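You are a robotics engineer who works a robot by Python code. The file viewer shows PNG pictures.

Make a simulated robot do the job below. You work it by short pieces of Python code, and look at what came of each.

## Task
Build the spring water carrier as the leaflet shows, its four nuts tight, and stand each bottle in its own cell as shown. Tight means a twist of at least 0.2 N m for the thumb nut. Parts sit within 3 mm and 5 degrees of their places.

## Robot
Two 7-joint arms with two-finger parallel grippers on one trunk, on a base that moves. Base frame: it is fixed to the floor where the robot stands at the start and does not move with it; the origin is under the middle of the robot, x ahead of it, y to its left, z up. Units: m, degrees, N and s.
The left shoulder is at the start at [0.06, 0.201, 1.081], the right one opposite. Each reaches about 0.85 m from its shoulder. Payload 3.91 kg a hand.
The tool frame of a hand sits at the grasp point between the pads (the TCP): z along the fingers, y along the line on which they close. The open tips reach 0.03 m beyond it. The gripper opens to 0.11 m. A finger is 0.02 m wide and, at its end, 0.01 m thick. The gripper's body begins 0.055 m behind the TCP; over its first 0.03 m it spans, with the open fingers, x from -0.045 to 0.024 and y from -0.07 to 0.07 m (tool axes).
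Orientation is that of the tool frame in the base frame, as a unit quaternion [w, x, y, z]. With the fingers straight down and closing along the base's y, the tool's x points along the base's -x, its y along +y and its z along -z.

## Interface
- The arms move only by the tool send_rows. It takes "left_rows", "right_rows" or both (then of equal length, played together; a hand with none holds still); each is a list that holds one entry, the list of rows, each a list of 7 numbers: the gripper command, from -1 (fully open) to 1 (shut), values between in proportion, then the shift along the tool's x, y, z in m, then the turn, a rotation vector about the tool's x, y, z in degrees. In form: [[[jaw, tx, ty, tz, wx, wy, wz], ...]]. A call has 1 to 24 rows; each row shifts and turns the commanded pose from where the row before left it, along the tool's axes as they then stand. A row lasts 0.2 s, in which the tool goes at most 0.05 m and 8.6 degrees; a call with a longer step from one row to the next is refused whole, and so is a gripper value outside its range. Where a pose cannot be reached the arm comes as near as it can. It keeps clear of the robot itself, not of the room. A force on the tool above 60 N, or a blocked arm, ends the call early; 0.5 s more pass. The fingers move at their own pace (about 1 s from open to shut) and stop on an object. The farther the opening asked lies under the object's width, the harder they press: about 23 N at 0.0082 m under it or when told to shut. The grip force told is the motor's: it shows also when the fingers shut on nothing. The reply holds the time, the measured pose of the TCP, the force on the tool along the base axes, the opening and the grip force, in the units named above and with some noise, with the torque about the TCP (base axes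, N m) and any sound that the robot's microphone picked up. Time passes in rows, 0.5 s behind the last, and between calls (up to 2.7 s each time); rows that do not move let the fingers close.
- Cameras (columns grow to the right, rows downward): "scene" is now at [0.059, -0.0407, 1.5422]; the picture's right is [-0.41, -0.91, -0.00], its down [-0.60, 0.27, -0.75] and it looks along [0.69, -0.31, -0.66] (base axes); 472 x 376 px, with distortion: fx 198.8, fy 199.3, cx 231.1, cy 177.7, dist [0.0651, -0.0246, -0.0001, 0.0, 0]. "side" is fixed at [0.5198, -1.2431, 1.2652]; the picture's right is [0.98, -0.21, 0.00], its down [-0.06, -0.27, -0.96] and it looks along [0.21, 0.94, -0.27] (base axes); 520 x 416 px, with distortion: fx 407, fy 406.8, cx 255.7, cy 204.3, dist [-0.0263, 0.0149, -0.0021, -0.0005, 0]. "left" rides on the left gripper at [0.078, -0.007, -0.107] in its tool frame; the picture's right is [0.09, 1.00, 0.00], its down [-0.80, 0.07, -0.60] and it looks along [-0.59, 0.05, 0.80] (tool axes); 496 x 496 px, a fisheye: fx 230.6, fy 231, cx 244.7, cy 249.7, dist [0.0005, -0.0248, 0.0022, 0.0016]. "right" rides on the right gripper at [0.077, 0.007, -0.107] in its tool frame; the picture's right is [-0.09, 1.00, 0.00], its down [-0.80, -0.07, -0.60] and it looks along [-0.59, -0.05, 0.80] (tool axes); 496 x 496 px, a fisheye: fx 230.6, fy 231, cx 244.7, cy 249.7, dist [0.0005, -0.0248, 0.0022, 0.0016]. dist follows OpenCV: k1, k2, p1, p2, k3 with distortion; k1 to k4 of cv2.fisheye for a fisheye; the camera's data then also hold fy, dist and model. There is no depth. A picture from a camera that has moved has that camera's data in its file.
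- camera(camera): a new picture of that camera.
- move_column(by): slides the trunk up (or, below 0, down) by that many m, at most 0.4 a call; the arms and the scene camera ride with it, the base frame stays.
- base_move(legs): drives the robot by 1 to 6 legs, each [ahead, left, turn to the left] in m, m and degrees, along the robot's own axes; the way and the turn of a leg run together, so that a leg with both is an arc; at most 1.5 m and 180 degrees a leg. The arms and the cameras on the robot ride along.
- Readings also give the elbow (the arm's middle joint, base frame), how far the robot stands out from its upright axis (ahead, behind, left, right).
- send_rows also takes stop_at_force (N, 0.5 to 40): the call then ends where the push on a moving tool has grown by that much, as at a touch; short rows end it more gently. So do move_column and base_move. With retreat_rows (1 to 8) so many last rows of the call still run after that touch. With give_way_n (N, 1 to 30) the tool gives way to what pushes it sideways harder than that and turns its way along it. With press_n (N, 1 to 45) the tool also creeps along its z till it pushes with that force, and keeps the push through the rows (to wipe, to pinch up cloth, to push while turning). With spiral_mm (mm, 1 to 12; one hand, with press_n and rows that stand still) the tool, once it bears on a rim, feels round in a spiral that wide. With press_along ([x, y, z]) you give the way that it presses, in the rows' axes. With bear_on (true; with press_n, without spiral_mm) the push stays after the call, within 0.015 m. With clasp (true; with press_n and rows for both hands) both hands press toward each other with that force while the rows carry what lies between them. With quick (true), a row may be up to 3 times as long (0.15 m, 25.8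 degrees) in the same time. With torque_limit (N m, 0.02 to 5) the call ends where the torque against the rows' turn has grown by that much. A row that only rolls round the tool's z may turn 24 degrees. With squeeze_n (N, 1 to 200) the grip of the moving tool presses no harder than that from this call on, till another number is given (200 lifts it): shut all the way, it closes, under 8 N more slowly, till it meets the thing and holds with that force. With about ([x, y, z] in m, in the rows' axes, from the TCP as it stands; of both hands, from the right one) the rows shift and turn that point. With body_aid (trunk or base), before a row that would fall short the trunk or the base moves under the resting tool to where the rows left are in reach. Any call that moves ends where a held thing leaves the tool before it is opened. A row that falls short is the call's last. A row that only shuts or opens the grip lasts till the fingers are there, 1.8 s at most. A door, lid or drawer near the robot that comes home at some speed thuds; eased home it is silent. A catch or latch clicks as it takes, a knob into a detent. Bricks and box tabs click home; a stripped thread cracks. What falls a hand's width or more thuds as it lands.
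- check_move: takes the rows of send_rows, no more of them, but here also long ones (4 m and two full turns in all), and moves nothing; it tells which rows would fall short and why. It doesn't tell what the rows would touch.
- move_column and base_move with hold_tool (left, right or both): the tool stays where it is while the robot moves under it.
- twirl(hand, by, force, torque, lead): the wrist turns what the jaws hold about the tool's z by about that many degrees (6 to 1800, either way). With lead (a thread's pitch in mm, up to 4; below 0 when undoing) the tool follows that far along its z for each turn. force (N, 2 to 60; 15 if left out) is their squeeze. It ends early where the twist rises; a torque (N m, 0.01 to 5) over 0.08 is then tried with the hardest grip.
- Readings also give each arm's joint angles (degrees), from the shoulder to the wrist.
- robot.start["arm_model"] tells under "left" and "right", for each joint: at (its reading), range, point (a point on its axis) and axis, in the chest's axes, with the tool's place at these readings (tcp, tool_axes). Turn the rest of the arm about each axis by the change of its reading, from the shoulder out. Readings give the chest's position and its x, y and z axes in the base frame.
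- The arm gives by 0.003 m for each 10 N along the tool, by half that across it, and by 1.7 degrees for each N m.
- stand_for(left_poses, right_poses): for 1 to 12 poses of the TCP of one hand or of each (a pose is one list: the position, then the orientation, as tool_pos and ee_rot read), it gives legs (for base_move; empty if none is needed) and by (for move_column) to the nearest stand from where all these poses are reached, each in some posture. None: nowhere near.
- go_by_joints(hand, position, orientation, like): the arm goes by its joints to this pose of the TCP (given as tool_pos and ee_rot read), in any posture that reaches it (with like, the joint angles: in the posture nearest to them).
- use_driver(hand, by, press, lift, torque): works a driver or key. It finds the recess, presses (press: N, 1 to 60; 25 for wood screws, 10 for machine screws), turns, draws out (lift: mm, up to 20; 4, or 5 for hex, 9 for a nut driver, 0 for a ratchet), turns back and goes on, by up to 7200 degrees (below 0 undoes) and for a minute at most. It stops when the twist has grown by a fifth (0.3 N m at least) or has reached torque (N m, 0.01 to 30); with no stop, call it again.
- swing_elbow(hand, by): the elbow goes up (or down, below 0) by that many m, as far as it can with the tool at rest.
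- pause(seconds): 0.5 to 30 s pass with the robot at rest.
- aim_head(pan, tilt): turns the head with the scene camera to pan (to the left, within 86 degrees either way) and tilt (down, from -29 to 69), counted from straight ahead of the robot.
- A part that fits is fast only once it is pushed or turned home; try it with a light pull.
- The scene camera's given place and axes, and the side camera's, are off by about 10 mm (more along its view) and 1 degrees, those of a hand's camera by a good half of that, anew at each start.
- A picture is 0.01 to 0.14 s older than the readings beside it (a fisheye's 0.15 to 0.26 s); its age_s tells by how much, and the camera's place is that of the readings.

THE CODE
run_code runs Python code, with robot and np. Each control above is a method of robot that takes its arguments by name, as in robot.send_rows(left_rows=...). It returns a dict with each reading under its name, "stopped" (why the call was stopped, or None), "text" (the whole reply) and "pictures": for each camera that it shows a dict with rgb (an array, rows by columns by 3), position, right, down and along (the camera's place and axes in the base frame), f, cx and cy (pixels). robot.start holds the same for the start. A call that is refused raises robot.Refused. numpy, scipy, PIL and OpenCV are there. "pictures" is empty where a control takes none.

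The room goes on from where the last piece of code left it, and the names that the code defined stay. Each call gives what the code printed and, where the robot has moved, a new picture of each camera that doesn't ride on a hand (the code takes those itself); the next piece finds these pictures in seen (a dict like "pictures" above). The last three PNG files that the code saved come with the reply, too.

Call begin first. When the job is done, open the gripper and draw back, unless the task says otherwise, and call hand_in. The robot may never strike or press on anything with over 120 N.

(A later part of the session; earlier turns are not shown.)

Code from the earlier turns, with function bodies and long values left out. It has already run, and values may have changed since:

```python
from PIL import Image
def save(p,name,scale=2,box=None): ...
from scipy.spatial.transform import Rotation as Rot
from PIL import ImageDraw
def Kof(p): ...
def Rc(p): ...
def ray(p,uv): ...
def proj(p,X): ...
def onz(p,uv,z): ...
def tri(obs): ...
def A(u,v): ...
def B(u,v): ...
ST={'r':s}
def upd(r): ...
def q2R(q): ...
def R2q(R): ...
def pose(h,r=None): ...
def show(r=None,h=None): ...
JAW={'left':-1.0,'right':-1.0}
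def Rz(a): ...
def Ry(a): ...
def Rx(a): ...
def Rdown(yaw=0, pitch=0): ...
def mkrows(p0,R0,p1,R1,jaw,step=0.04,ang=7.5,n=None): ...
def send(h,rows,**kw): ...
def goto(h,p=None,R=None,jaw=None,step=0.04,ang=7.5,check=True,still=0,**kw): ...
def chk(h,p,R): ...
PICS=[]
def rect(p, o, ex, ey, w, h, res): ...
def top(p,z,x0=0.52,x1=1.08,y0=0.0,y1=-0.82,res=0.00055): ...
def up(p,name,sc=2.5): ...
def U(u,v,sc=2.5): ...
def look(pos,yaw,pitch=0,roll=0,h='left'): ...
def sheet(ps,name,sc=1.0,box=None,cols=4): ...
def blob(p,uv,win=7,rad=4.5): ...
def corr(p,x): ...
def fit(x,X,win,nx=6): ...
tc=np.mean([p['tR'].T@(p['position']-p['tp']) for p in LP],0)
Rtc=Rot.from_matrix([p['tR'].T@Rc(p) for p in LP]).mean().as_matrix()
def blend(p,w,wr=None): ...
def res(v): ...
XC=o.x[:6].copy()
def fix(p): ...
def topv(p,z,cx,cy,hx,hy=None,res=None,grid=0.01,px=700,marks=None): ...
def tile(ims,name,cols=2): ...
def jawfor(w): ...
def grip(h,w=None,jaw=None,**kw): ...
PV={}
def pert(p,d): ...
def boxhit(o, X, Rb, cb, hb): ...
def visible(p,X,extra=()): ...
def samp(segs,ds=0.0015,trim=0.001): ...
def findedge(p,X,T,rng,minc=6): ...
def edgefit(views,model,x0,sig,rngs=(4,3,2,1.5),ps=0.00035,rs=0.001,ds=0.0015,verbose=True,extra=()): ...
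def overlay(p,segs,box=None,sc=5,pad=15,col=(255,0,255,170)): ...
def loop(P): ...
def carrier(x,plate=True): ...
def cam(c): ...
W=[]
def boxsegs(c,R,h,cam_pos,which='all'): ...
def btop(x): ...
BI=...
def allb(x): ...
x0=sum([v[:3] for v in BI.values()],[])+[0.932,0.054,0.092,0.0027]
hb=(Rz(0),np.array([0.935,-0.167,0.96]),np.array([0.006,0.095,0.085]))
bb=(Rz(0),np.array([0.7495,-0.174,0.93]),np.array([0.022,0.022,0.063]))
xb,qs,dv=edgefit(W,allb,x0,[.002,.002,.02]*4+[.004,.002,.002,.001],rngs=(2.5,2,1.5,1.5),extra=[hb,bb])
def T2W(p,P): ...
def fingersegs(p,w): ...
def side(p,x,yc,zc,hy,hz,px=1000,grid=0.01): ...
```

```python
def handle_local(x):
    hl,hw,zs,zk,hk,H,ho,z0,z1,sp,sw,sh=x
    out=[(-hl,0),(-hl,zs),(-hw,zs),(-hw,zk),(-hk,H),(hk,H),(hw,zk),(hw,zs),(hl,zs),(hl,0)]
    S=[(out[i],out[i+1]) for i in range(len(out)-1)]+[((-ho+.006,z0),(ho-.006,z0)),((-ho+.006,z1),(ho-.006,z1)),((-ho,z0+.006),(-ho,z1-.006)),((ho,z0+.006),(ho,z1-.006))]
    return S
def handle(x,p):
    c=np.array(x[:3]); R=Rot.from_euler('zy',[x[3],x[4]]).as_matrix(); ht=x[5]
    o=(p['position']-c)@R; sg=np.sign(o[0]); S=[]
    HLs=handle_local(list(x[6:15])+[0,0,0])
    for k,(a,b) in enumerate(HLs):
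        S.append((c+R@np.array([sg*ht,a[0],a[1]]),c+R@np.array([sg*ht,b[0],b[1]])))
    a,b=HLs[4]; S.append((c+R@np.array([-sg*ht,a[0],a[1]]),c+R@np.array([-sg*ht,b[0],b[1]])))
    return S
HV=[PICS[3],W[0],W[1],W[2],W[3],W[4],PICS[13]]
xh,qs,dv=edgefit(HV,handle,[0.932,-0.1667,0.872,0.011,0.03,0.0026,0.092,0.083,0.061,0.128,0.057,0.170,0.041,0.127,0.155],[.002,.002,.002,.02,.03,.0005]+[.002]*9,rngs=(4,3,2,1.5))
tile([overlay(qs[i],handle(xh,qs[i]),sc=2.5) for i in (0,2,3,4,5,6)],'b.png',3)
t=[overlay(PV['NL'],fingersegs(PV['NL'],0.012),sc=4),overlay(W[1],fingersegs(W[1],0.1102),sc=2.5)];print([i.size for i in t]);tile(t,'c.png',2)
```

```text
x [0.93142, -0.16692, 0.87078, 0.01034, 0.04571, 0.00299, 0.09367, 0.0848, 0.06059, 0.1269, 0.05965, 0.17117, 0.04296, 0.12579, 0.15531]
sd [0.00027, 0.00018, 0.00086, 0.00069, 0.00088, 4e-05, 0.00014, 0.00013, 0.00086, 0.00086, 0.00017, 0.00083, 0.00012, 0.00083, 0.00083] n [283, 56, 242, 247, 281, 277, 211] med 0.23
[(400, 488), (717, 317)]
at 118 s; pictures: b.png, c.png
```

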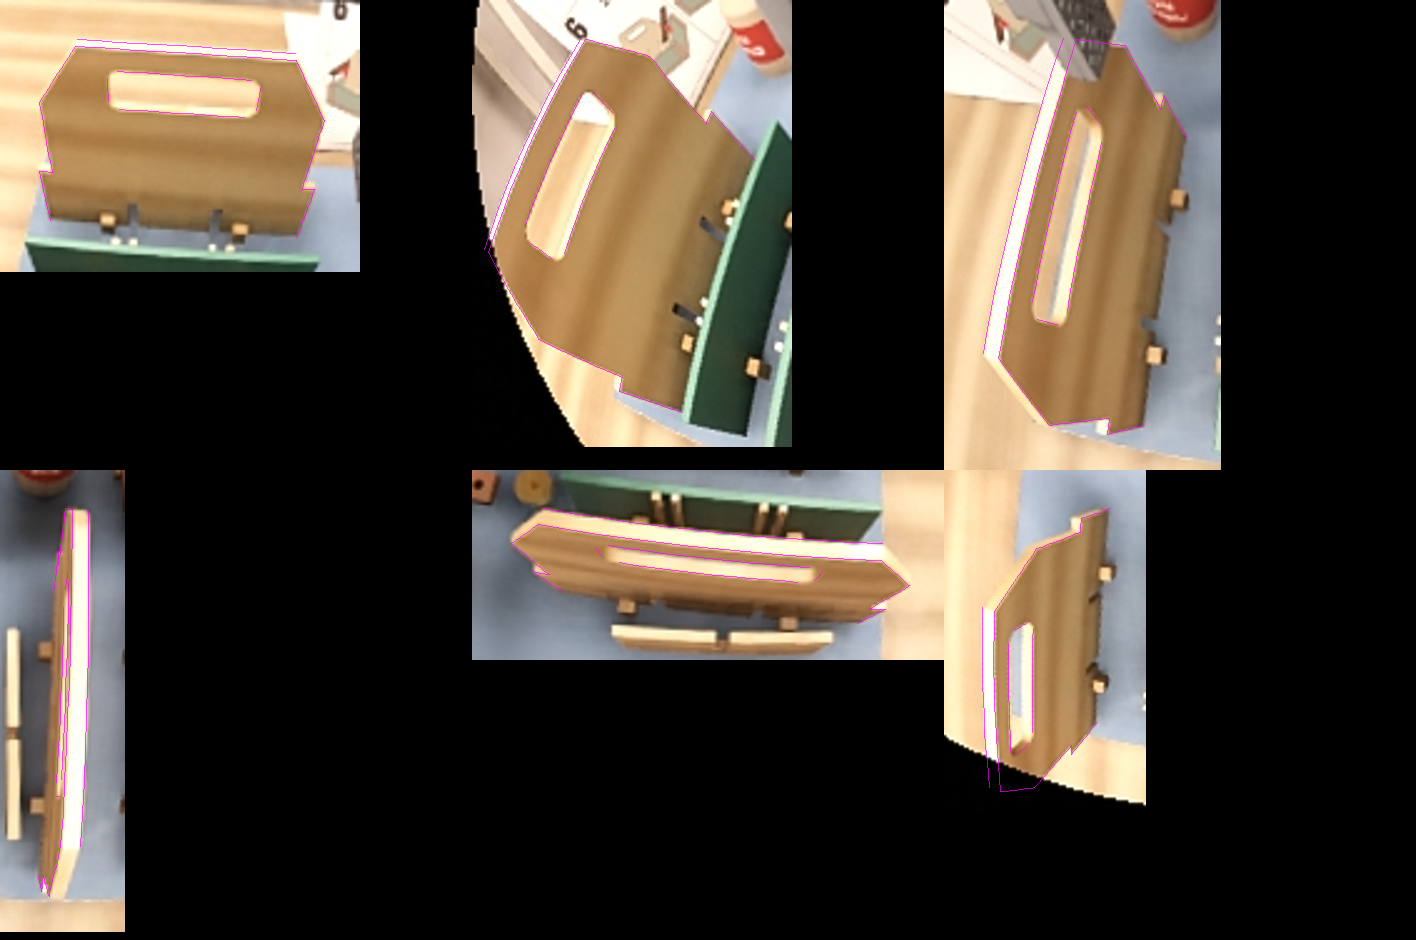

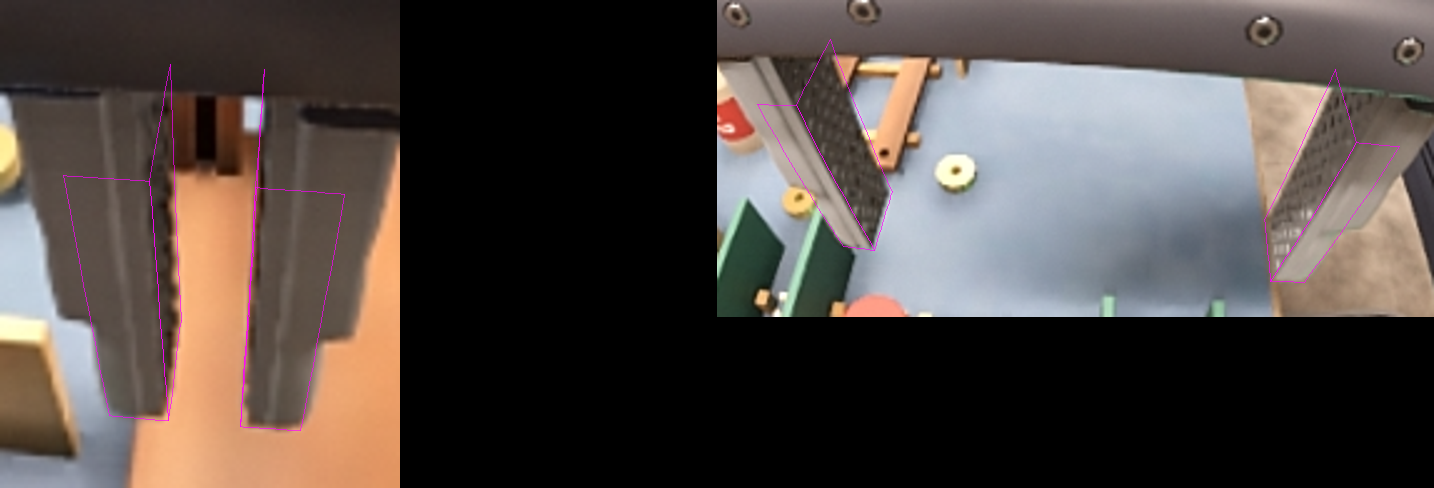

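```python
def circ(c,r,n=16,R=np.eye(3)): return loop([np.array(c)+R@np.array([r*np.cos(a),r*np.sin(a),0]) for a in np.arange(n)*2*np.pi/n])
xr,qs,_=edgefit([W[0],W[1],W[2],W[3],PICS[13]],lambda x:circ(x[:3],x[3],24),[0.7495,-0.1742,0.9913,0.012],[.002,.002,.003,.002],rngs=(3,2,1.5))
def pins(x):
    cx,cy,z,py,g,a,b=x;R=Rz(0.6);S=[]
    for sy in(-1,1):
        for sx in(-1,1):
            S+=loop([np.array([cx,cy,z])+R@np.array([sx*(g+u),sy*py+v,0]) for u,v in((0,-b),(a,-b),(a,b),(0,b))])
    return S
xp,q2,_=edgefit([W[0],W[1],W[2],W[3],W[4]],pins,[0.770,-0.1685,0.885,0.047,0.0035,0.008,0.005],[.002,.002,.003,.002,.001,.002,.002],rngs=(3,2,1.5,1.5),extra=[bb])
def divtop(x):
    cx,cy,yaw,zt,hl,ht,sw=x;R=Rz(np.degrees(yaw));S=[]
    for sg in(-1,1): S+=loop([np.array([cx,cy,zt])+R@np.array([a*ht,sg*b,0]) for a,b in((1,sw),(1,hl),(-1,hl),(-1,sw))])
    return S
print(onz(PICS[10],U(680,681),0.93),onz(PICS[10],U(667,903),0.93))
xd2,q3,_=edgefit([W[3],W[4]],divtop,[0.9565,-0.1565,0.085,0.931,0.055,0.0027,0.0035],[.003,.003,.03,.004,.003,.001,.001],rngs=(4,3,2,1.5))
DV=[PICS[i] for i in (8,9,10,11,12,14,16,17,18,20,27)]
xd1,q4,_=edgefit(DV,divtop,[0.7855,-0.489,0.0,0.931,0.055,0.0027,0.0035],[.003,.003,.03,.004,.003,.001,.001],rngs=(4,3,2,1.5))
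tile([overlay(qs[0],circ(xr[:3],xr[3]),sc=4,pad=40),overlay(q2[0],pins(xp),sc=4),overlay(q2[2],pins(xp),sc=4),overlay(q3[0],divtop(xd2),sc=4),overlay(q4[2],divtop(xd1),sc=4),overlay(q4[10],divtop(xd1),sc=4)],'a.png',3)
```

```text
x [0.74916, -0.17331, 0.99537, 0.01307]
sd [0.00023, 0.00022, 0.00042, 6e-05] n [48, 48, 48, 48, 48] med 0.24
x [0.76994, -0.16837, 0.88757, 0.04795, 0.00349, 0.00805, 0.00489]
sd [0.00025, 0.00024, 0.00059, 0.00011, 0.0001, 0.00014, 8e-05] n [88, 44, 88, 88, 88] med 0.2
[ 0.7814 -0.5343  0.93  ] [ 0.782  -0.4213  0.93  ]
x [0.95635, -0.1572, 0.08271, 0.928, 0.05678, 0.00299, 0.00352]
sd [0.0004, 0.00038, 0.00182, 0.00277, 0.00055, 6e-05, 0.0002] n [116, 116] med 0.16
x [0.78481, -0.48495, -0.01462, 0.931, 0.04941, 0.0, 0.0035]
sd [0.00014, 0.00025, 0.0008, 0.00042, 0.0003, 2e-05, 0.00026] n [106, 104, 107, 108, 108, 104, 104, 106, 105, 102, 95] med 0.13
at 118 s; pictures: a.png
```

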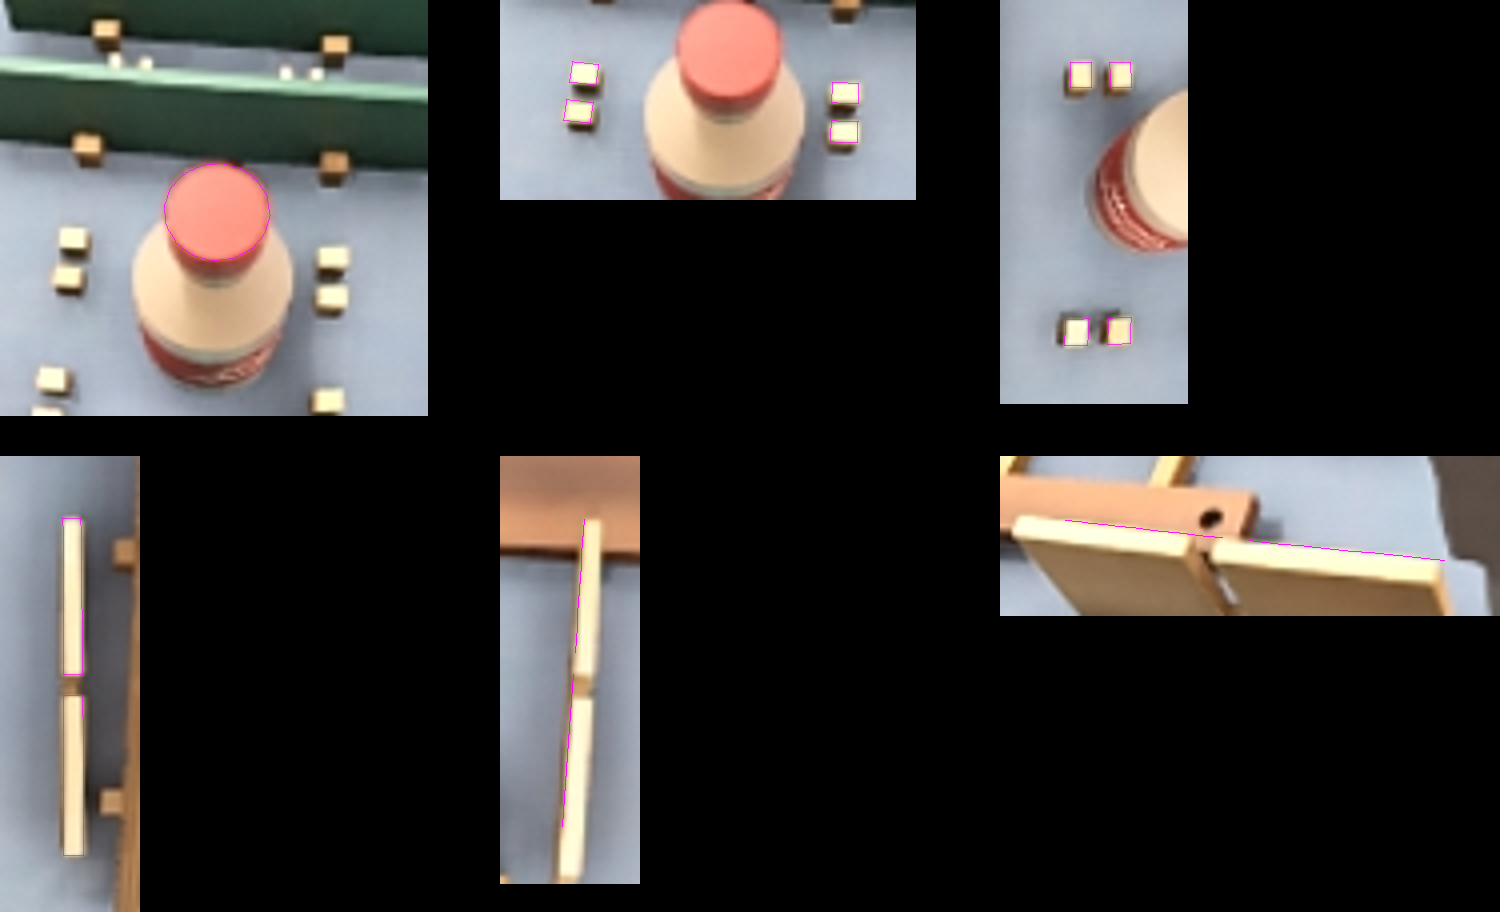

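```python
xd1,q4,_=edgefit(DV,divtop,[0.7817,-0.478,-0.012,0.931,0.056,0.003,0.0035],[.003,.003,.03,.004,.002,.0003,.001],rngs=(3,2,1.5))
goto('left',[0.80,-0.2,1.12],Rdown(-90))
r=upd(robot.swing_elbow(hand='left',by=0.15));print(r['left_elbow'],r['left_joint angles'])
grip('left',0.05)
def fine(h,p,R=None,n=2,tol=0.0007,**kw):
    for i in range(n):
        p0,R0=pose(h); RR=R0 if R is None else R
        if i>0 and np.linalg.norm(p0-p)<tol and np.degrees(Rot.from_matrix(R0.T@RR).magnitude())<0.2: break
        r=goto(h,p,RR,check=False,**kw)
        if r['stopped']: break
    return ST['r']
RB=np.array([0.7492,-0.1733,0.9954])
fine('left',RB+[0,0,0.06],Rdown(-90));show(h='left')
p=cam('left');overlay(p,circ(RB,0.013),sc=4,pad=70).save('a.png')
```

```text
x [0.78192, -0.4775, -0.01271, 0.93146, 0.05641, 0.00296, 0.00354]
sd [0.00014, 0.00017, 0.00074, 0.00038, 0.00013, 2e-05, 8e-05] n [116, 116, 116, 116, 116, 116, 116, 116, 116, 116, 108] med 0.19
[0.5235, -0.285, 1.4497] [14.5, -6.4, -89.2, 94.0, -1.7, 66.4, -107.3]
left p [ 0.7503 -0.1723  1.0571] z [-0.004 -0.001 -1.   ] yaw -89.8 F [-0.6, -0.1, -0.3] T [0.01, 0.01, 0.01] w 0.0501 gf 0.1 q [14.2, -10.9, -93.8, 107.0, -5.4, 53.5, -110.1]
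at 126 s; pictures: scene, side, a.png
```

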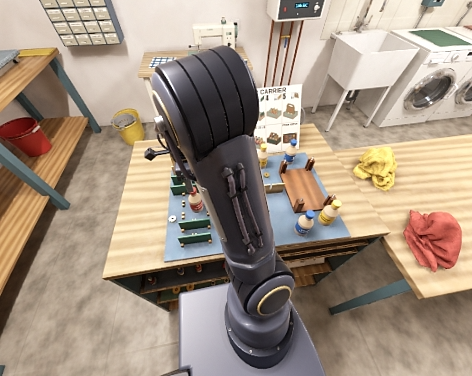

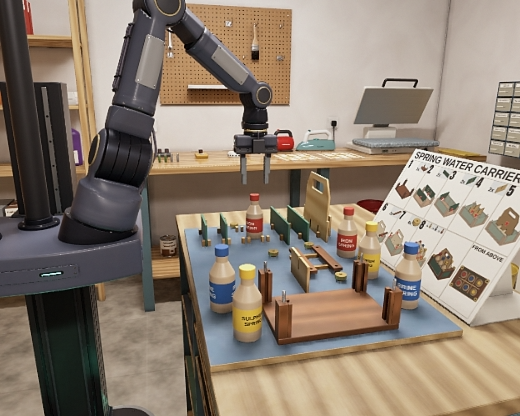

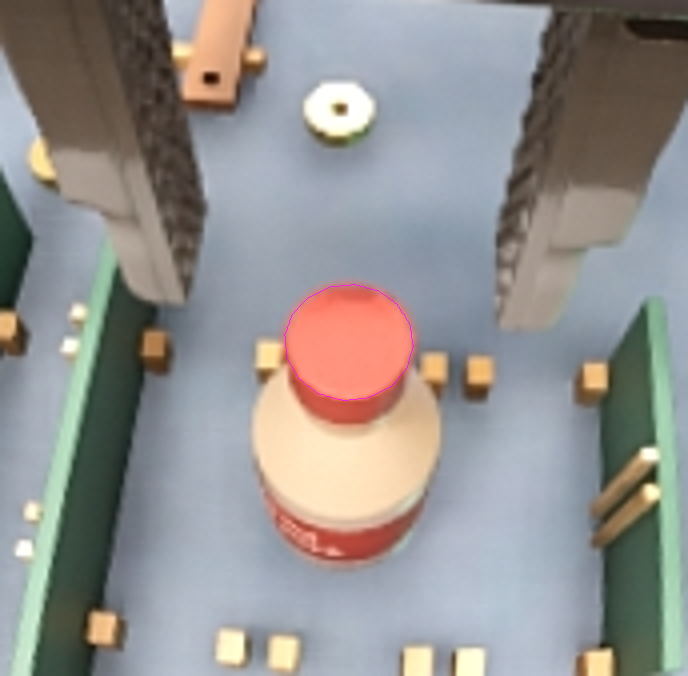

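```python
def toolof(q):
    # tool pose from a corrected (true) camera pose
    Rb=Rc(q)@Rot.from_rotvec(XC[3:6]).as_matrix().T; pos=q['position']-Rb@XC[:3]; R=Rb@Rtc.T
    return pos-R@tc,R
def loc(p,segs,extra=(),rngs=(3,2,1.5),ps=0.0006):
    _,qs,dv=edgefit([p],lambda x:segs,[0.],[1.],rngs=rngs,ps=ps,rs=0.001,verbose=False,extra=extra)
    return qs[0]
def eul(R,R0): return np.degrees(Rot.from_matrix(R@R0.T).as_rotvec())
segsH=allb(xb)+pins(xp)+circ(RB,0.013,24)
cum=np.zeros(3)
for d in [(0,0,0),(0,0,0),(0.001,0,0),(0,0.0005,0),(0,0,0.001),(0.0003,0.0003,0),(-0.0013,-0.0008,-0.001),(0.02,0.02,-0.02),(-0.02,-0.02,0.02)]:
    r=send('left',[[JAW['left'],*d,0,0,0]]); cum+=Rdown(-90)@np.array(d)
    p=cam('left'); t,R=toolof(loc(p,segsH,[bb]))
    print(cum*1000,'vis',(t-RB-[0,0,0.06]-cum)*1000,'read',(p['tp']-RB-[0,0,0.06]-cum)*1000,eul(R,Rdown(-90)).round(2))
```

```text
[0. 0. 0.] vis [0.6939 0.6933 0.7927] read [1.2 0.7 1.3] [-0.01  0.28  0.05]
[0. 0. 0.] vis [0.8732 0.5415 0.4409] read [1.3 0.8 1.3] [-0.02  0.26  0.11]
[-0.  1.  0.] vis [ 1.0183 -0.1993  0.5902] read [2.7 0.6 1.8] [-0.02  0.27  0.14]
[0.5 1.  0. ] vis [0.909  0.8339 1.2501] read [2.2 0.6 1.7] [-0.02  0.25  0.13]
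[ 0.5  1.  -1. ] vis [ 1.0468 -0.2941  1.8121] read [ 1.1 -0.4  1. ] [-0.03  0.29  0.08]
[ 0.8  1.3 -1. ] vis [ 0.8182 -0.54    1.5102] read [ 1.3 -1.1  1.4] [-0.03  0.24  0.11]
[0. 0. 0.] vis [2.4212 0.2282 1.505 ] read [2.4 0.7 2.2] [0.02 0.29 0.09]
[20. 20. 20.] vis [2.3875 2.6566 2.0429] read [3.2 2.3 2.4] [-0.07  0.28  0.15]
[0. 0. 0.] vis [3.9462 3.7904 3.8842] read [2.  2.3 2.1] [0.14 0.15 0.1 ]
at 130 s; pictures: scene, side
```

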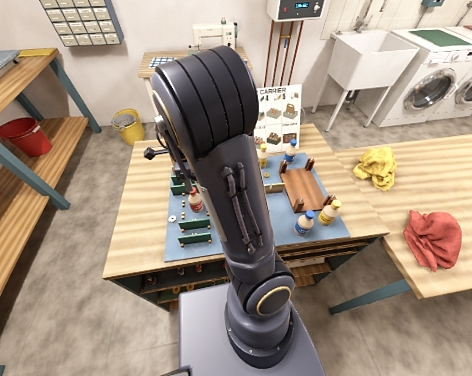

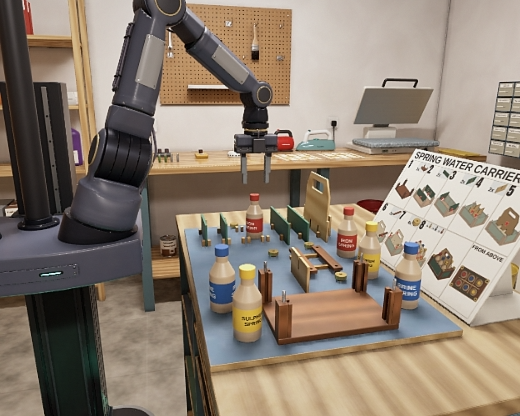

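```python
cum=np.zeros(3)
for d in [(0,0,0),(0.001,0,0),(0.001,0,0),(-0.0005,0,0),(-0.0005,0,0),(0,0.0005,0),(0,0.0005,0),(0,-0.001,0),(0,0,0.001),(0.02,0.02,-0.02),(-0.02,-0.02,0.02),(0,0,-0.02),(0,0,0.02)]:
    r=send('left',[[JAW['left'],*d,0,0,0]]); cum+=Rdown(-90)@np.array(d); ra=pose('left')[0]
    upd(robot.pause(seconds=0.7))
    p=cam('left'); t,R=toolof(loc(p,segsH,[bb]))
    o_=RB+[0,0,0.06]+cum
    print((cum*1000).round(1),'vis',((t-o_)*1000).round(2),'read0',((ra-o_)*1000).round(1),'read',((p['tp']-o_)*1000).round(1),eul(R,Rdown(-90)).round(2))
```

```text
[0. 0. 0.] vis [2.34 1.83 2.11] read0 [1.8 2.2 2.1] read [1.9 2.3 2.1] [-0.    0.21  0.09]
[-0.  1.  0.] vis [2.44 0.84 2.11] read0 [1.9 1.3 2.1] read [1.9 1.3 2.1] [0.   0.26 0.09]
[-0.  2.  0.] vis [ 2.44 -0.18  2.11] read0 [1.9 0.3 2.1] read [1.9 0.3 2.1] [0.   0.26 0.09]
[-0.   1.5  0. ] vis [ 2.57 -0.71  1.66] read0 [ 2.9 -1.8  1.2] read [ 2.9 -1.9  1.2] [0.03 0.25 0.1 ]
[-0.  1.  0.] vis [1.82 0.07 2.46] read0 [1.7 0.3 2.4] read [1.7 0.4 2.3] [-0.03  0.25  0.14]
[0.5 1.  0. ] vis [1.35 0.11 2.45] read0 [1.2 0.4 2.3] read [1.2 0.4 2.4] [-0.03  0.26  0.15]
[1. 1. 0.] vis [ 2.06 -0.13  2.1 ] read0 [ 1.6 -1.6  3.6] read [ 1.6 -1.6  3.6] [-0.02  0.25  0.14]
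[-0.  1.  0.] vis [ 2.4  -0.11  2.72] read0 [ 1.6 -0.5  3. ] read [ 1.6 -0.5  2.9] [-0.01  0.28  0.14]
[-0.  1. -1.] vis [ 1.51 -0.99  2.01] read0 [1.2 0.2 2.1] read [1.2 0.2 2.1] [-0.06  0.22  0.13]
[20. 21. 19.] vis [ 0.86 -0.43 -0.36] read0 [ 0.9 -0.6 -1.2] read [ 1.  -0.9 -1.6] [-0.01  0.26  0.09]
[ 0.  1. -1.] vis [ 3.74 -1.49  0.43] read0 [ 4.4 -1.   0.3] read [ 4.4 -0.6  0.3] [-0.06  0.24  0.09]
[ 0.  1. 19.] vis [ 3.73 -0.63  2.03] read0 [ 3.3 -0.9  2.2] read [ 3.3 -1.   2.1] [0.01 0.28 0.08]
[ 0.  1. -1.] vis [ 3.2  -0.59  0.54] read0 [2.8 0.4 0.5] read [ 3.1 -0.7  0.5] [-0.02  0.28  0.11]
at 146 s; pictures: scene, side
```

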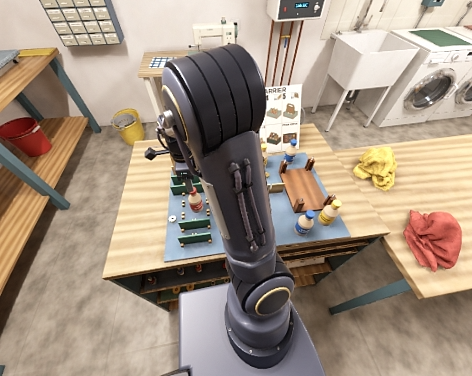

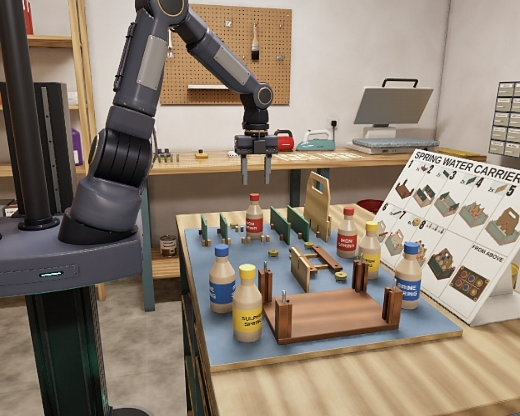

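```python
def state():
    upd(robot.pause(seconds=0.5)); p=cam('left'); t,R=toolof(loc(p,segsH,[bb])); return t,p['tp'].copy(),np.array(ST['r']['left_joint angles']),np.array(ST['r']['chest position'])
prev=state(); EXP=[]
def trial(d,n,tail=0,**kw):
    global prev
    d=np.array(d)/1000; R0=pose('left')[1]
    r=send('left',[[JAW['left'],*(R0.T@d/n),0,0,0]]*n+[[JAW['left'],0,0,0,0,0,0]]*tail,**kw)
    st=state(); print(d*1000,n,tail,list(kw),'err',((st[0]-prev[0]-d)*1000).round(2),'prev r-v',((prev[1]-prev[0])*1000).round(1),'dq',(st[2]-prev[2]).round(1),r['stopped']); EXP.append((d,n,prev,st)); prev=st
for d in [(0,0,5),(0,0,-5),(0,0,5),(0,0,-5)]: trial(d,5)
for d in [(0,0,5),(0,0,-5),(0,0,5),(0,0,-5)]: trial(d,5,stop_at_force=5)
for d in [(0,0,5),(0,0,-5),(0,0,5),(0,0,-5)]: trial(d,2,4)
for d in [(0,0,0.01),(0,0,0.01),(0,0,0.01),(0,0,0.01)]: trial(d,3)
for d in [(0.5,0,0),(0.5,0,0),(0.5,0,0),(-0.5,0,0),(-0.5,0,0),(-0.5,0,0)]: trial(d,4)
```

```text
[0. 0. 5.] 5 0 [] err [-1.02 -0.46  2.19] prev r-v [-0.1 -0.1 -0. ] dq [ 4.8  1.8  3.4 -0.3  2.6  1.2 -2.2] None
[ 0.  0. -5.] 5 0 [] err [ 0.33 -0.46 -1.36] prev r-v [-0.9 -0.8 -0. ] dq [-3.7 -1.4 -2.5  0.4 -2.1 -1.1  1.9] None
[0. 0. 5.] 5 0 [] err [-0.92  0.43 -0.31] prev r-v [-1.   0.2  0.6] dq [ 3.3  1.2  2.3 -0.1  1.7  0.7 -1.6] None
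[ 0.  0. -5.] 5 0 [] err [-0.35  0.06  1.61] prev r-v [-0.3 -0.   1. ] dq [-1.7 -0.8 -1.2  0.3 -1.  -0.7  0.8] None
[0. 0. 5.] 5 0 ['stop_at_force'] err [ 0.1   0.66 -0.54] prev r-v [-0.6 -0.4 -0.1] dq [ 1.8  1.4  0.6 -0.4  2.   0.9 -1.9] None
[ 0.  0. -5.] 5 0 ['stop_at_force'] err [-0.31 -0.94 -0.31] prev r-v [0.2 0.4 0.3] dq [-2.6 -1.  -1.6  0.5 -1.5 -1.   1.5] None
[0. 0. 5.] 5 0 ['stop_at_force'] err [ 0.93 -0.24 -0.92] prev r-v [ 0.3  0.3 -0.5] dq [ 1.8  0.7  1.3 -0.5  1.   0.8 -0.8] None
[ 0.  0. -5.] 5 0 ['stop_at_force'] err [-0.38 -0.44  0.64] prev r-v [-0.4 -0.2  0.4] dq [-2.1 -0.9 -1.4  0.5 -1.3 -0.8  1.2] None
[0. 0. 5.] 2 4 [] err [-0.11  1.06  0.58] prev r-v [ 0.1 -1.3  0.2] dq [ 3.1  1.1  2.1 -0.5  1.7  1.  -1.6] None
[ 0.  0. -5.] 2 4 [] err [ 1.19 -0.21  0.01] prev r-v [-0.2 -0.2  0.1] dq [-3.7 -1.4 -2.4  0.2 -2.1 -0.9  2. ] None
[0. 0. 5.] 2 4 [] err [-1.01 -0.87 -0.48] prev r-v [-0.2  0.3 -0.2] dq [ 3.7  1.4  2.5 -0.1  2.   0.8 -1.8] None
[ 0.  0. -5.] 2 4 [] err [ 0.69  1.3  -0.35] prev r-v [ 0.3 -1.  -0.8] dq [-3.9 -1.6 -2.7  0.2 -2.3 -0.9  2. ] None
[0.   0.   0.01] 3 0 [] err [-0.    0.01 -0.03] prev r-v [-0.9 -0.1  1. ] dq [0. 0. 0. 0. 0. 0. 0.] None
[0.   0.   0.01] 3 0 [] err [ 0.02 -0.01  0.05] prev r-v [-0.9 -0.1  1. ] dq [0. 0. 0. 0. 0. 0. 0.] None
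[0.   0.   0.01] 3 0 [] err [-0.03  0.03 -0.08] prev r-v [-0.9 -0.1  1. ] dq [0. 0. 0. 0. 0. 0. 0.] None
[0.   0.   0.01] 3 0 [] err [ 0.01 -0.01  0.01] prev r-v [-0.9 -0.1  1. ] dq [0. 0. 0. 0. 0. 0. 0.] None
[0.5 0.  0. ] 4 0 [] err [-1.19 -0.04  0.63] prev r-v [-0.9 -0.1  1. ] dq [ 0.8  0.2  0.5  0.   0.4  0.1 -0.5] None
[0.5 0.  0. ] 4 0 [] err [-0.17 -0.95  0.34] prev r-v [-0.3 -0.7  0.8] dq [0.2 0.2 0.3 0.  0.2 0.  0. ] None
[0.5 0.  0. ] 4 0 [] err [ 0.47  0.59 -1.24] prev r-v [-0.2  0.3  0.9] dq [-1.5 -0.6 -0.9 -0.1 -0.9 -0.1  0.8] None
[-0.5  0.   0. ] 4 0 [] err [ 0.61 -0.03  0.02] prev r-v [-1.4  0.9  0.2] dq [0. 0. 0. 0. 0. 0. 0.] None
[-0.5  0.   0. ] 4 0 [] err [-0.19 -0.09  0.66] prev r-v [-1.5  0.9  0.2] dq [ 0.8  0.3  0.5  0.1  0.4  0.  -0.4] None
[-0.5  0.   0. ] 4 0 [] err [0.19 0.05 0.5 ] prev r-v [ 0.2 -1.3  1.7] dq [ 0.4  0.1  0.2  0.   0.2  0.1 -0.2] None
at 182 s; pictures: scene, side
```

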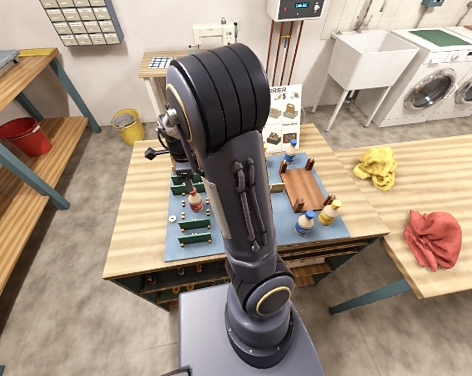

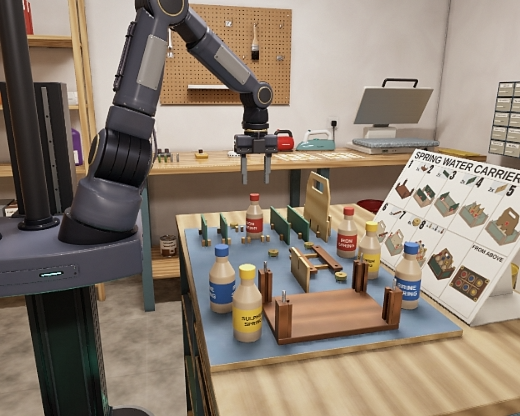

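```python
CMD={h:list(pose(h))+[1.0] for h in('left','right')}
def resync(h):
    CMD[h]=list(pose(h))+[1.0]
def send(h,rows,**kw):
    r=None
    for i in range(0,len(rows),24):
        part=rows[i:i+24]
        r=upd(robot.send_rows(**{h+'_rows':[part]},**kw))
        p,R,var=CMD[h]; p=p.copy(); dist=0
        for w in part:
            p=p+R@np.array(w[1:4]); R=R@Rot.from_rotvec(np.radians(w[4:7])).as_matrix(); dist+=np.linalg.norm(w[1:4])
        pm,Rm=pose(h); F=np.linalg.norm(r[h+'_ft_force'])
        dv=Rot.from_matrix(Rm@R.T).as_rotvec()
        if r['stopped'] or any(k in kw for k in('press_n','give_way_n','about','spiral_mm')) or (F<4 and (np.linalg.norm(pm-p)>0.004 or np.linalg.norm(dv)>0.015)):
            if not r['stopped'] and not kw: print('resync',(pm-p)*1000,np.degrees(dv))
            CMD[h]=[pm,Rm,1.0]
        elif dist>0.0008 and F<4:
            var=var+0.02+dist*1.5; g=var/(var+1)
            CMD[h]=[p+g*(pm-p),Rot.from_rotvec(max(g,0.3)*dv).as_matrix()@R,var*(1-g)]
        else: CMD[h]=[p,R,var]
        if r['stopped']: break
    return r
def goto(h,p=None,R=None,jaw=None,step=0.04,ang=7.5,check=True,still=0,n=None,**kw):
    p0,R0=CMD[h][:2]
    p=p0 if p is None else np.array(p,float); R=R0 if R is None else R
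    if jaw is not None: JAW[h]=jaw
    rows=mkrows(p0,R0,p,R,JAW[h],step,ang,n)+[[float(JAW[h]),0,0,0,0,0,0]]*still
    r=send(h,rows,**kw)
    p1,R1=pose(h)
    e=np.linalg.norm(p1-p); ea=np.degrees(Rot.from_matrix(R1.T@R).magnitude())
    if r['stopped']: print('STOPPED',r['stopped'])
    elif check and (e>0.003 or ea>1.2): print('off by',(p1-p),round(ea,1))
    return r
def force(h='left',t=0.6):
    r=upd(robot.pause(seconds=t)); return np.array(r[h+'_mean force'])
def sounds(r=None):
    r=r or ST['r']; return [l for l in r['text'].split('\n') if not any(l.startswith(k) for k in('time','left_','right_','trunk','robot x','stands','chest','head pan'))]
goto('left',RB+[0,0,0.04],Rdown(-90));show(h='left')
goto('left',RB+[0,0,0.012],Rdown(-90),step=0.008,stop_at_force=3);show(h='left')
print(force())
grip('left',jaw=1.0,squeeze_n=15);show(h='left');print(force())
p=cam('left');up(p,'a.png',2)
```

```text
left p [ 0.7478 -0.172   1.0331] z [-0.004 -0.001 -1.   ] yaw -89.8 F [-0.2, 0.1, 0.6] T [-0.02, -0.02, 0.03] w 0.0501 gf 0.1 q [4.2, -12.8, -103.1, 108.7, -7.7, 49.7, -108.4]
left p [ 0.7488 -0.1741  1.006 ] z [-0.004 -0.001 -1.   ] yaw -89.8 F [-0.6, -0.3, -0.4] T [0.02, 0.0, -0.04] w 0.0501 gf 0.1 q [-5.0, -17.3, -109.4, 110.1, -14.6, 45.5, -102.1]
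[ 0.61 -0.05  0.12]
left p [ 0.7492 -0.1729  1.0063] z [-0.006  0.    -1.   ] yaw -90.2 F [-1.0, 0.0, 1.1] T [-0.02, -0.01, 0.03] w 0.0256 gf 14.0 q [-4.9, -17.3, -109.2, 110.2, -14.7, 45.5, -102.3]
[-1.13  0.44  1.25]
at 186 s; pictures: scene, side, a.png
```

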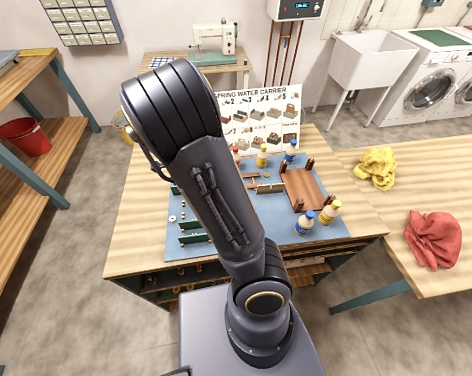

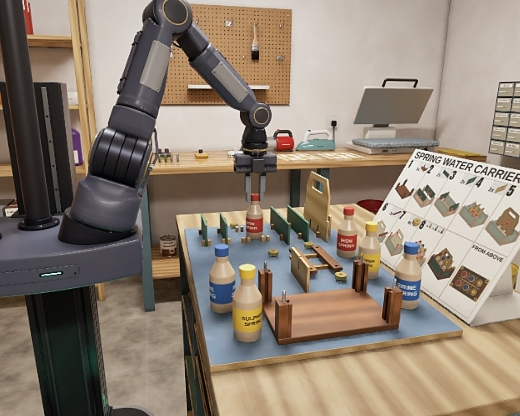

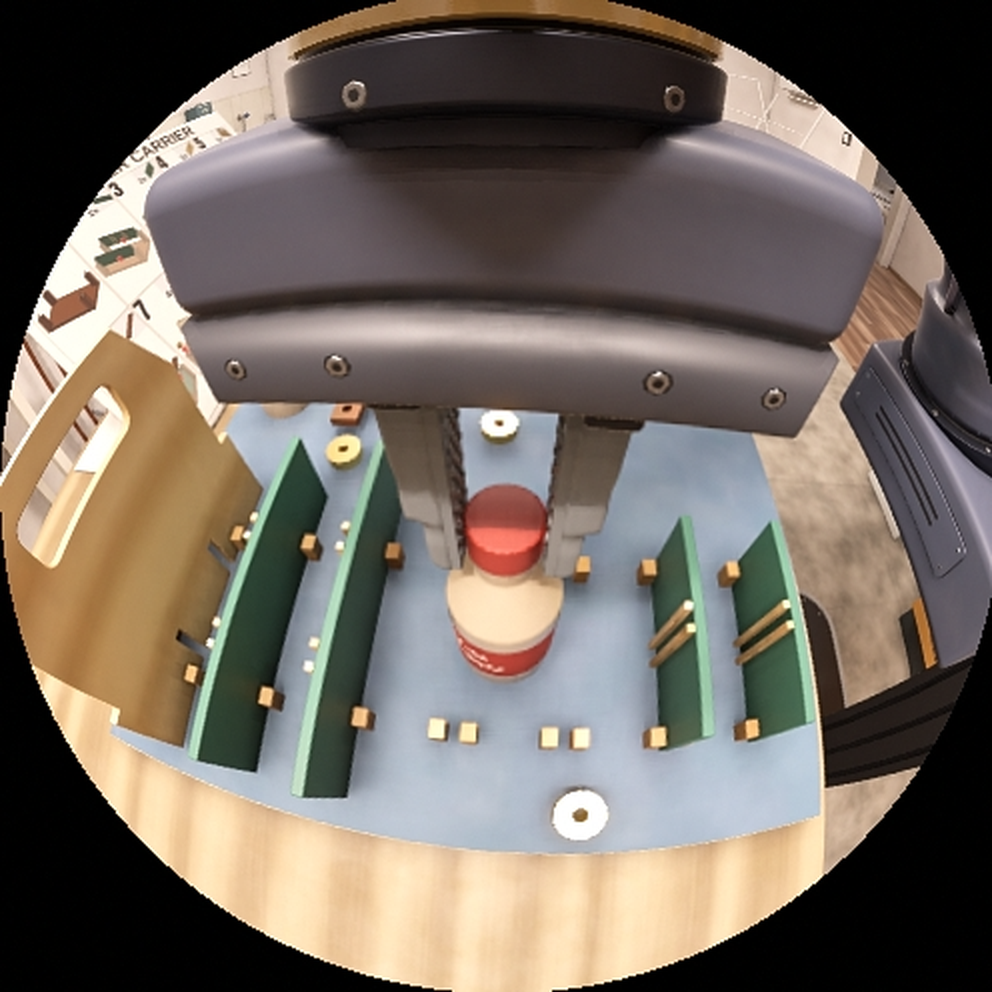

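```python
goto('left',RB+[0,0,0.095],Rdown(-90),step=0.02);print(force());show(h='left')
goto('left',[0.67,-0.40,1.09],Rdown(-90),step=0.03)
goto('left',[0.67,-0.40,1.015],Rdown(-90),step=0.02);show(h='left');print(force())
goto('left',[0.67,-0.40,1.002],step=0.0015,stop_at_force=2.5);show(h='left');print(force(),sounds())
```

```text
[-0.04  0.05 -2.81]
left p [ 0.7505 -0.1716  1.0896] z [-0.006  0.    -1.   ] yaw -90.2 F [-0.3, 0.4, -2.1] T [0.01, -0.01, -0.03] w 0.0256 gf 13.7 q [36.2, -8.1, -74.6, 104.2, -0.7, 59.5, -114.7]
left p [ 0.6676 -0.399   1.016 ] z [ 0.003  0.003 -1.   ] yaw -90.3 F [0.2, 0.0, -1.9] T [-0.02, -0.01, 0.01] w 0.0254 gf 14.0 q [44.6, -8.7, -20.2, 130.5, -17.9, 40.5, -56.3]
[-0.31 -0.27 -2.16]
STOPPED stopped in row 7 (left hand): the force on the tool changed by as much as was asked; the commanded pose now lies on the row's line, as far along as the tool got
left p [ 0.6705 -0.3998  1.0057] z [ 0.003  0.003 -1.   ] yaw -90.3 F [0.0, -0.2, -2.9] T [-0.02, 0.02, 0.01] w 0.0257 gf 13.0 q [44.7, -6.9, -21.0, 130.7, -17.3, 38.3, -57.0]
STOPPED stopped in row 7 (left hand): the force on the tool changed by as much as was asked; the commanded pose now lies on the row's line, as far along as the tool got
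[-0.28  0.   -1.98] []
at 196 s; pictures: scene, side
```

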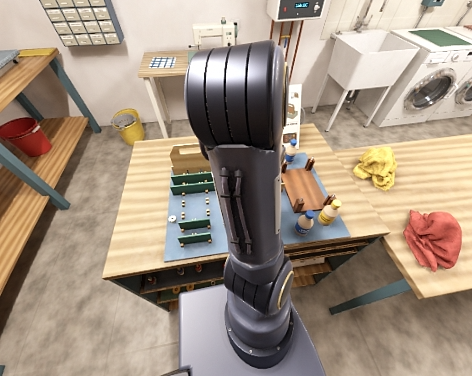

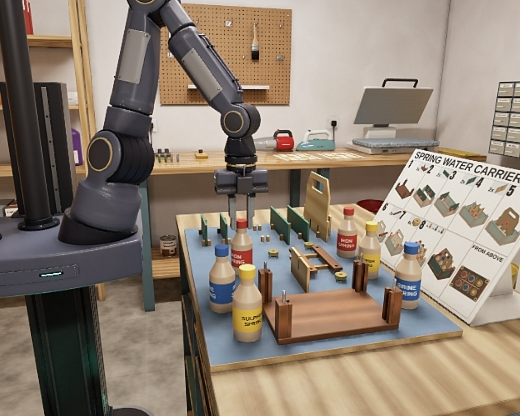

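```python
def rel(h,d,**kw): return goto(h,CMD[h][0]+np.array(d),**kw)
rel('left',[0,0,-0.0008],n=2);print(force())
grip('left',0.05);rel('left',[0,0,0.07],step=0.02)
p=cam('left');up(p,'a.png',1.5)
BP={k:np.array(xb[3*i:3*i+3]) for i,k in enumerate(BI)}
grip('left',0.025)
RL=Rdown(-90+0.6)
goto('left',[0.80,-0.25,1.10],RL)
goto('left',[0.824,-0.1682,1.01],RL);upd(robot.pause(seconds=0.5));show(h='left')
p=cam('left');q=loc(p,allb(xb)+pins(xp));t,R=toolof(q);print(t,eul(R,RL),CMD['left'][0]);up(p,'b.png',2)
```

```text
[-0.06  0.02 -1.92]
off by [-0.0006  0.0012  0.0027] 0.6
off by [-0.0019  0.0015 -0.0023] 0.3
left p [ 0.8221 -0.1669  1.0078] z [-0.003 -0.003 -1.   ] yaw -89.4 F [-0.3, -0.4, -0.2] T [0.01, 0.01, 0.02] w 0.0254 gf 0.0 q [71.4, 22.2, -52.5, 94.7, 32.7, 57.2, -135.9]
[ 0.8222 -0.167   1.0077] [-0.1458  0.2057  0.093 ] [ 0.8232 -0.1676  1.0091]
at 206 s; pictures: scene, side, a.png, b.png
```

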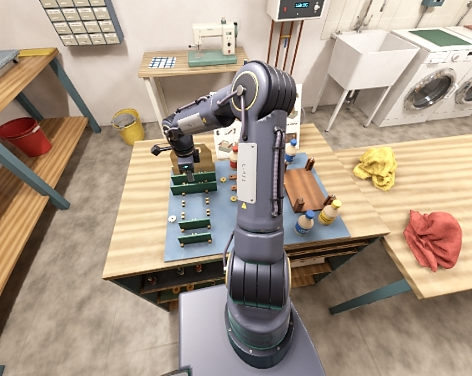

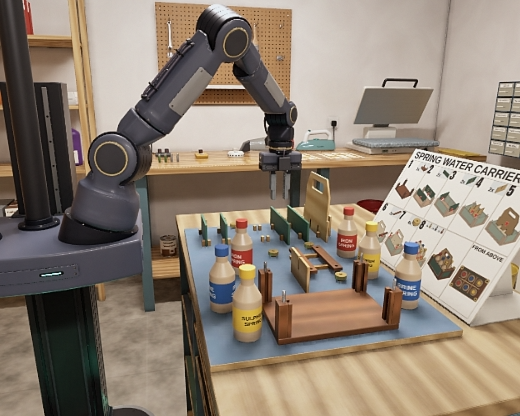

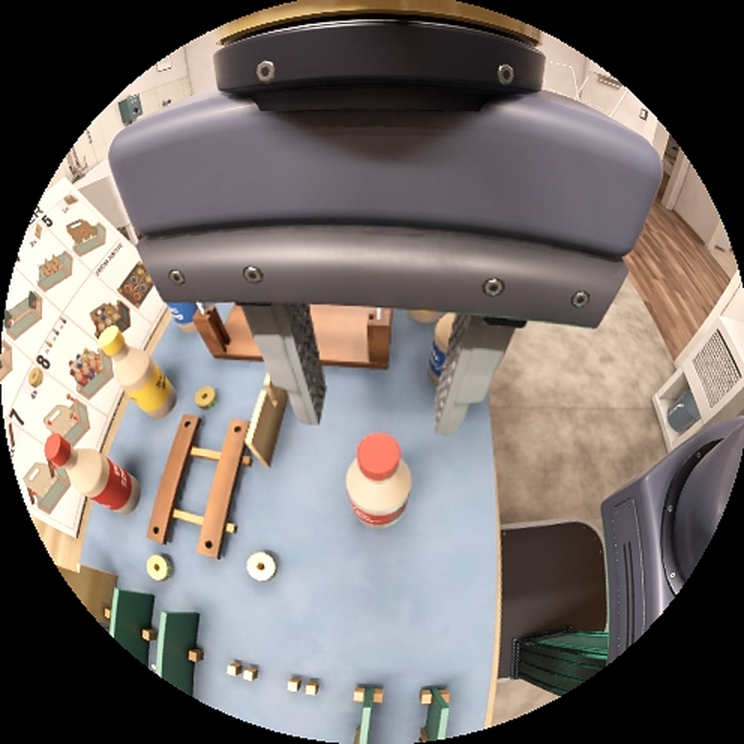

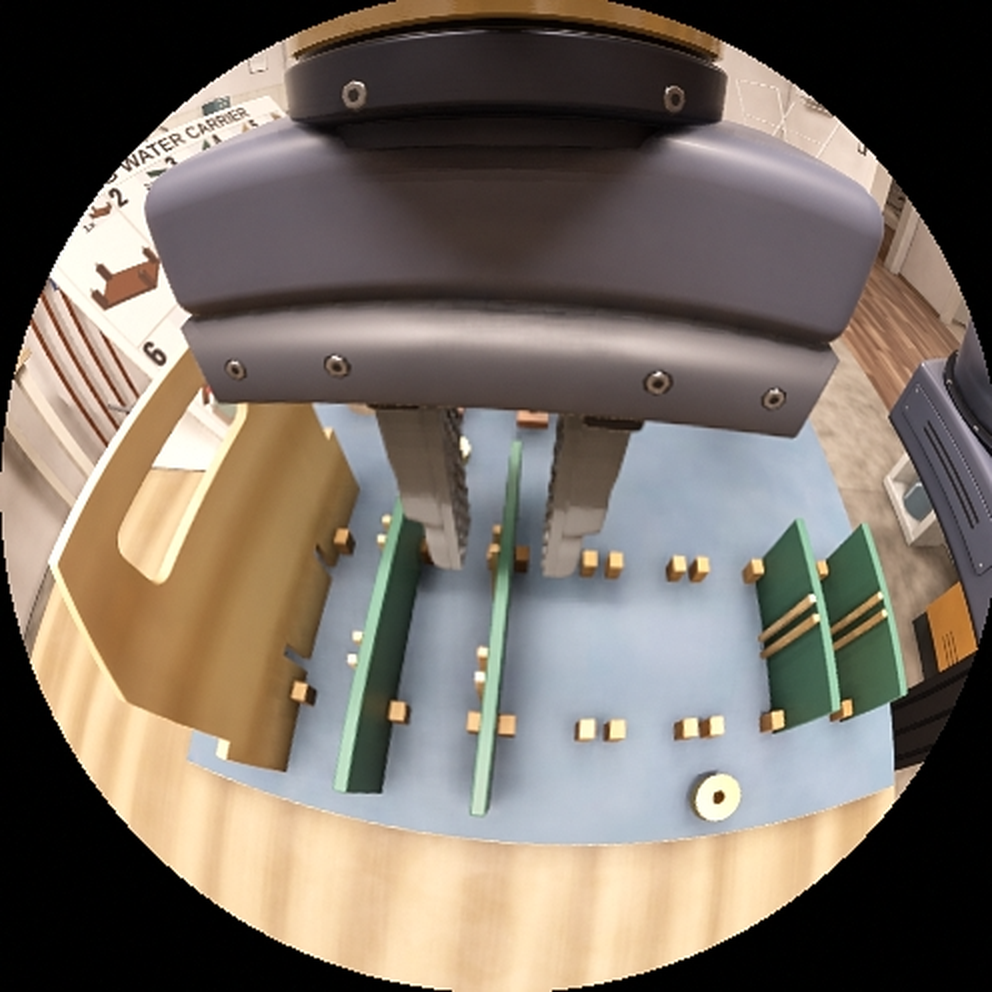

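```python
def vispose(segs,extra=(),occ=None):
    upd(robot.pause(seconds=0.5)); p=cam('left')
    if occ: p['occ']=occ(p)
    q=loc(p,segs,extra); t,R=toolof(q); q['tp2'],q['tR2']=t,R
    return t,R,q
def servo(tp,tR,segs,tol=(0.0005,0.0005,0.001),rtol=0.15,n=6,occ=None,extra=(),verbose=True):
    tp=np.array(tp,float)
    for i in range(n+1):
        t,R,q=vispose(segs,extra,occ); e=t-tp; er=eul(R,tR)
        if verbose: print('  servo',(e*1000).round(2),er.round(2))
        if (np.all(np.abs(e)<tol) and np.all(np.abs(er)<rtol)) or i==n: break
        g=0.9 if i==0 else 0.6
        p0,R0,var=CMD['left']; dR=Rot.from_rotvec(-np.radians(er)*0.9).as_matrix()
        rows=mkrows(p0,R0,p0-g*e,dR@R0,JAW['left'],n=2); send('left',rows)
    return t,R,q
T1=np.array([0.8239,-0.1682,0.975])
goto('left',T1,RL,step=0.015)
segsH=allb(xb)+pins(xp)
t,R,q=servo(T1,RL,segsH)
rel('left',[0,0,0.9365-0.975],step=0.006,stop_at_force=3)
t,R,q=servo([0.8239,-0.1682,0.9365],RL,segsH,n=3)
show(h='left');up(q,'a.png',2)
```

```text
resync [-0.9  0.6 -3.9] [-0.1629  0.1612  0.0483]
off by [-0.0009  0.0006 -0.0039] 0.2
  servo [-0.76 -0.22 -3.04] [-0.19  0.22  0.08]
  servo [ 1.16 -1.09  0.3 ] [ 0.31 -0.31  0.11]
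  servo [-0.71 -0.99  1.2 ] [-0.14 -0.18 -0.39]
  servo [ 0.54 -0.22  0.14] [-0.13  0.34  0.07]
  servo [-0.08  0.55  0.66] [ 0.28 -0.23  0.09]
  servo [ 0.14 -0.45  0.51] [-0.15 -0.04  0.11]
  servo [-0.15 -0.1   2.26] [-0.22 -0.1   0.13]
  servo [-0.67 -0.37 -0.58] [-0.1   0.45  0.11]
  servo [ 0.67  0.09 -0.48] [ 0.41 -0.   -0.44]
  servo [ 0.76 -0.89 -0.56] [-0.09  0.03  0.15]
left p [ 0.8242 -0.1696  0.9363] z [ 0.001 -0.001 -1.   ] yaw -89.2 F [0.1, 0.3, -0.2] T [0.02, 0.02, -0.01] w 0.0254 gf 0.0 q [77.1, 30.4, -45.3, 96.4, 40.7, 48.9, -141.0]
at 220 s; pictures: scene, side, a.png
```

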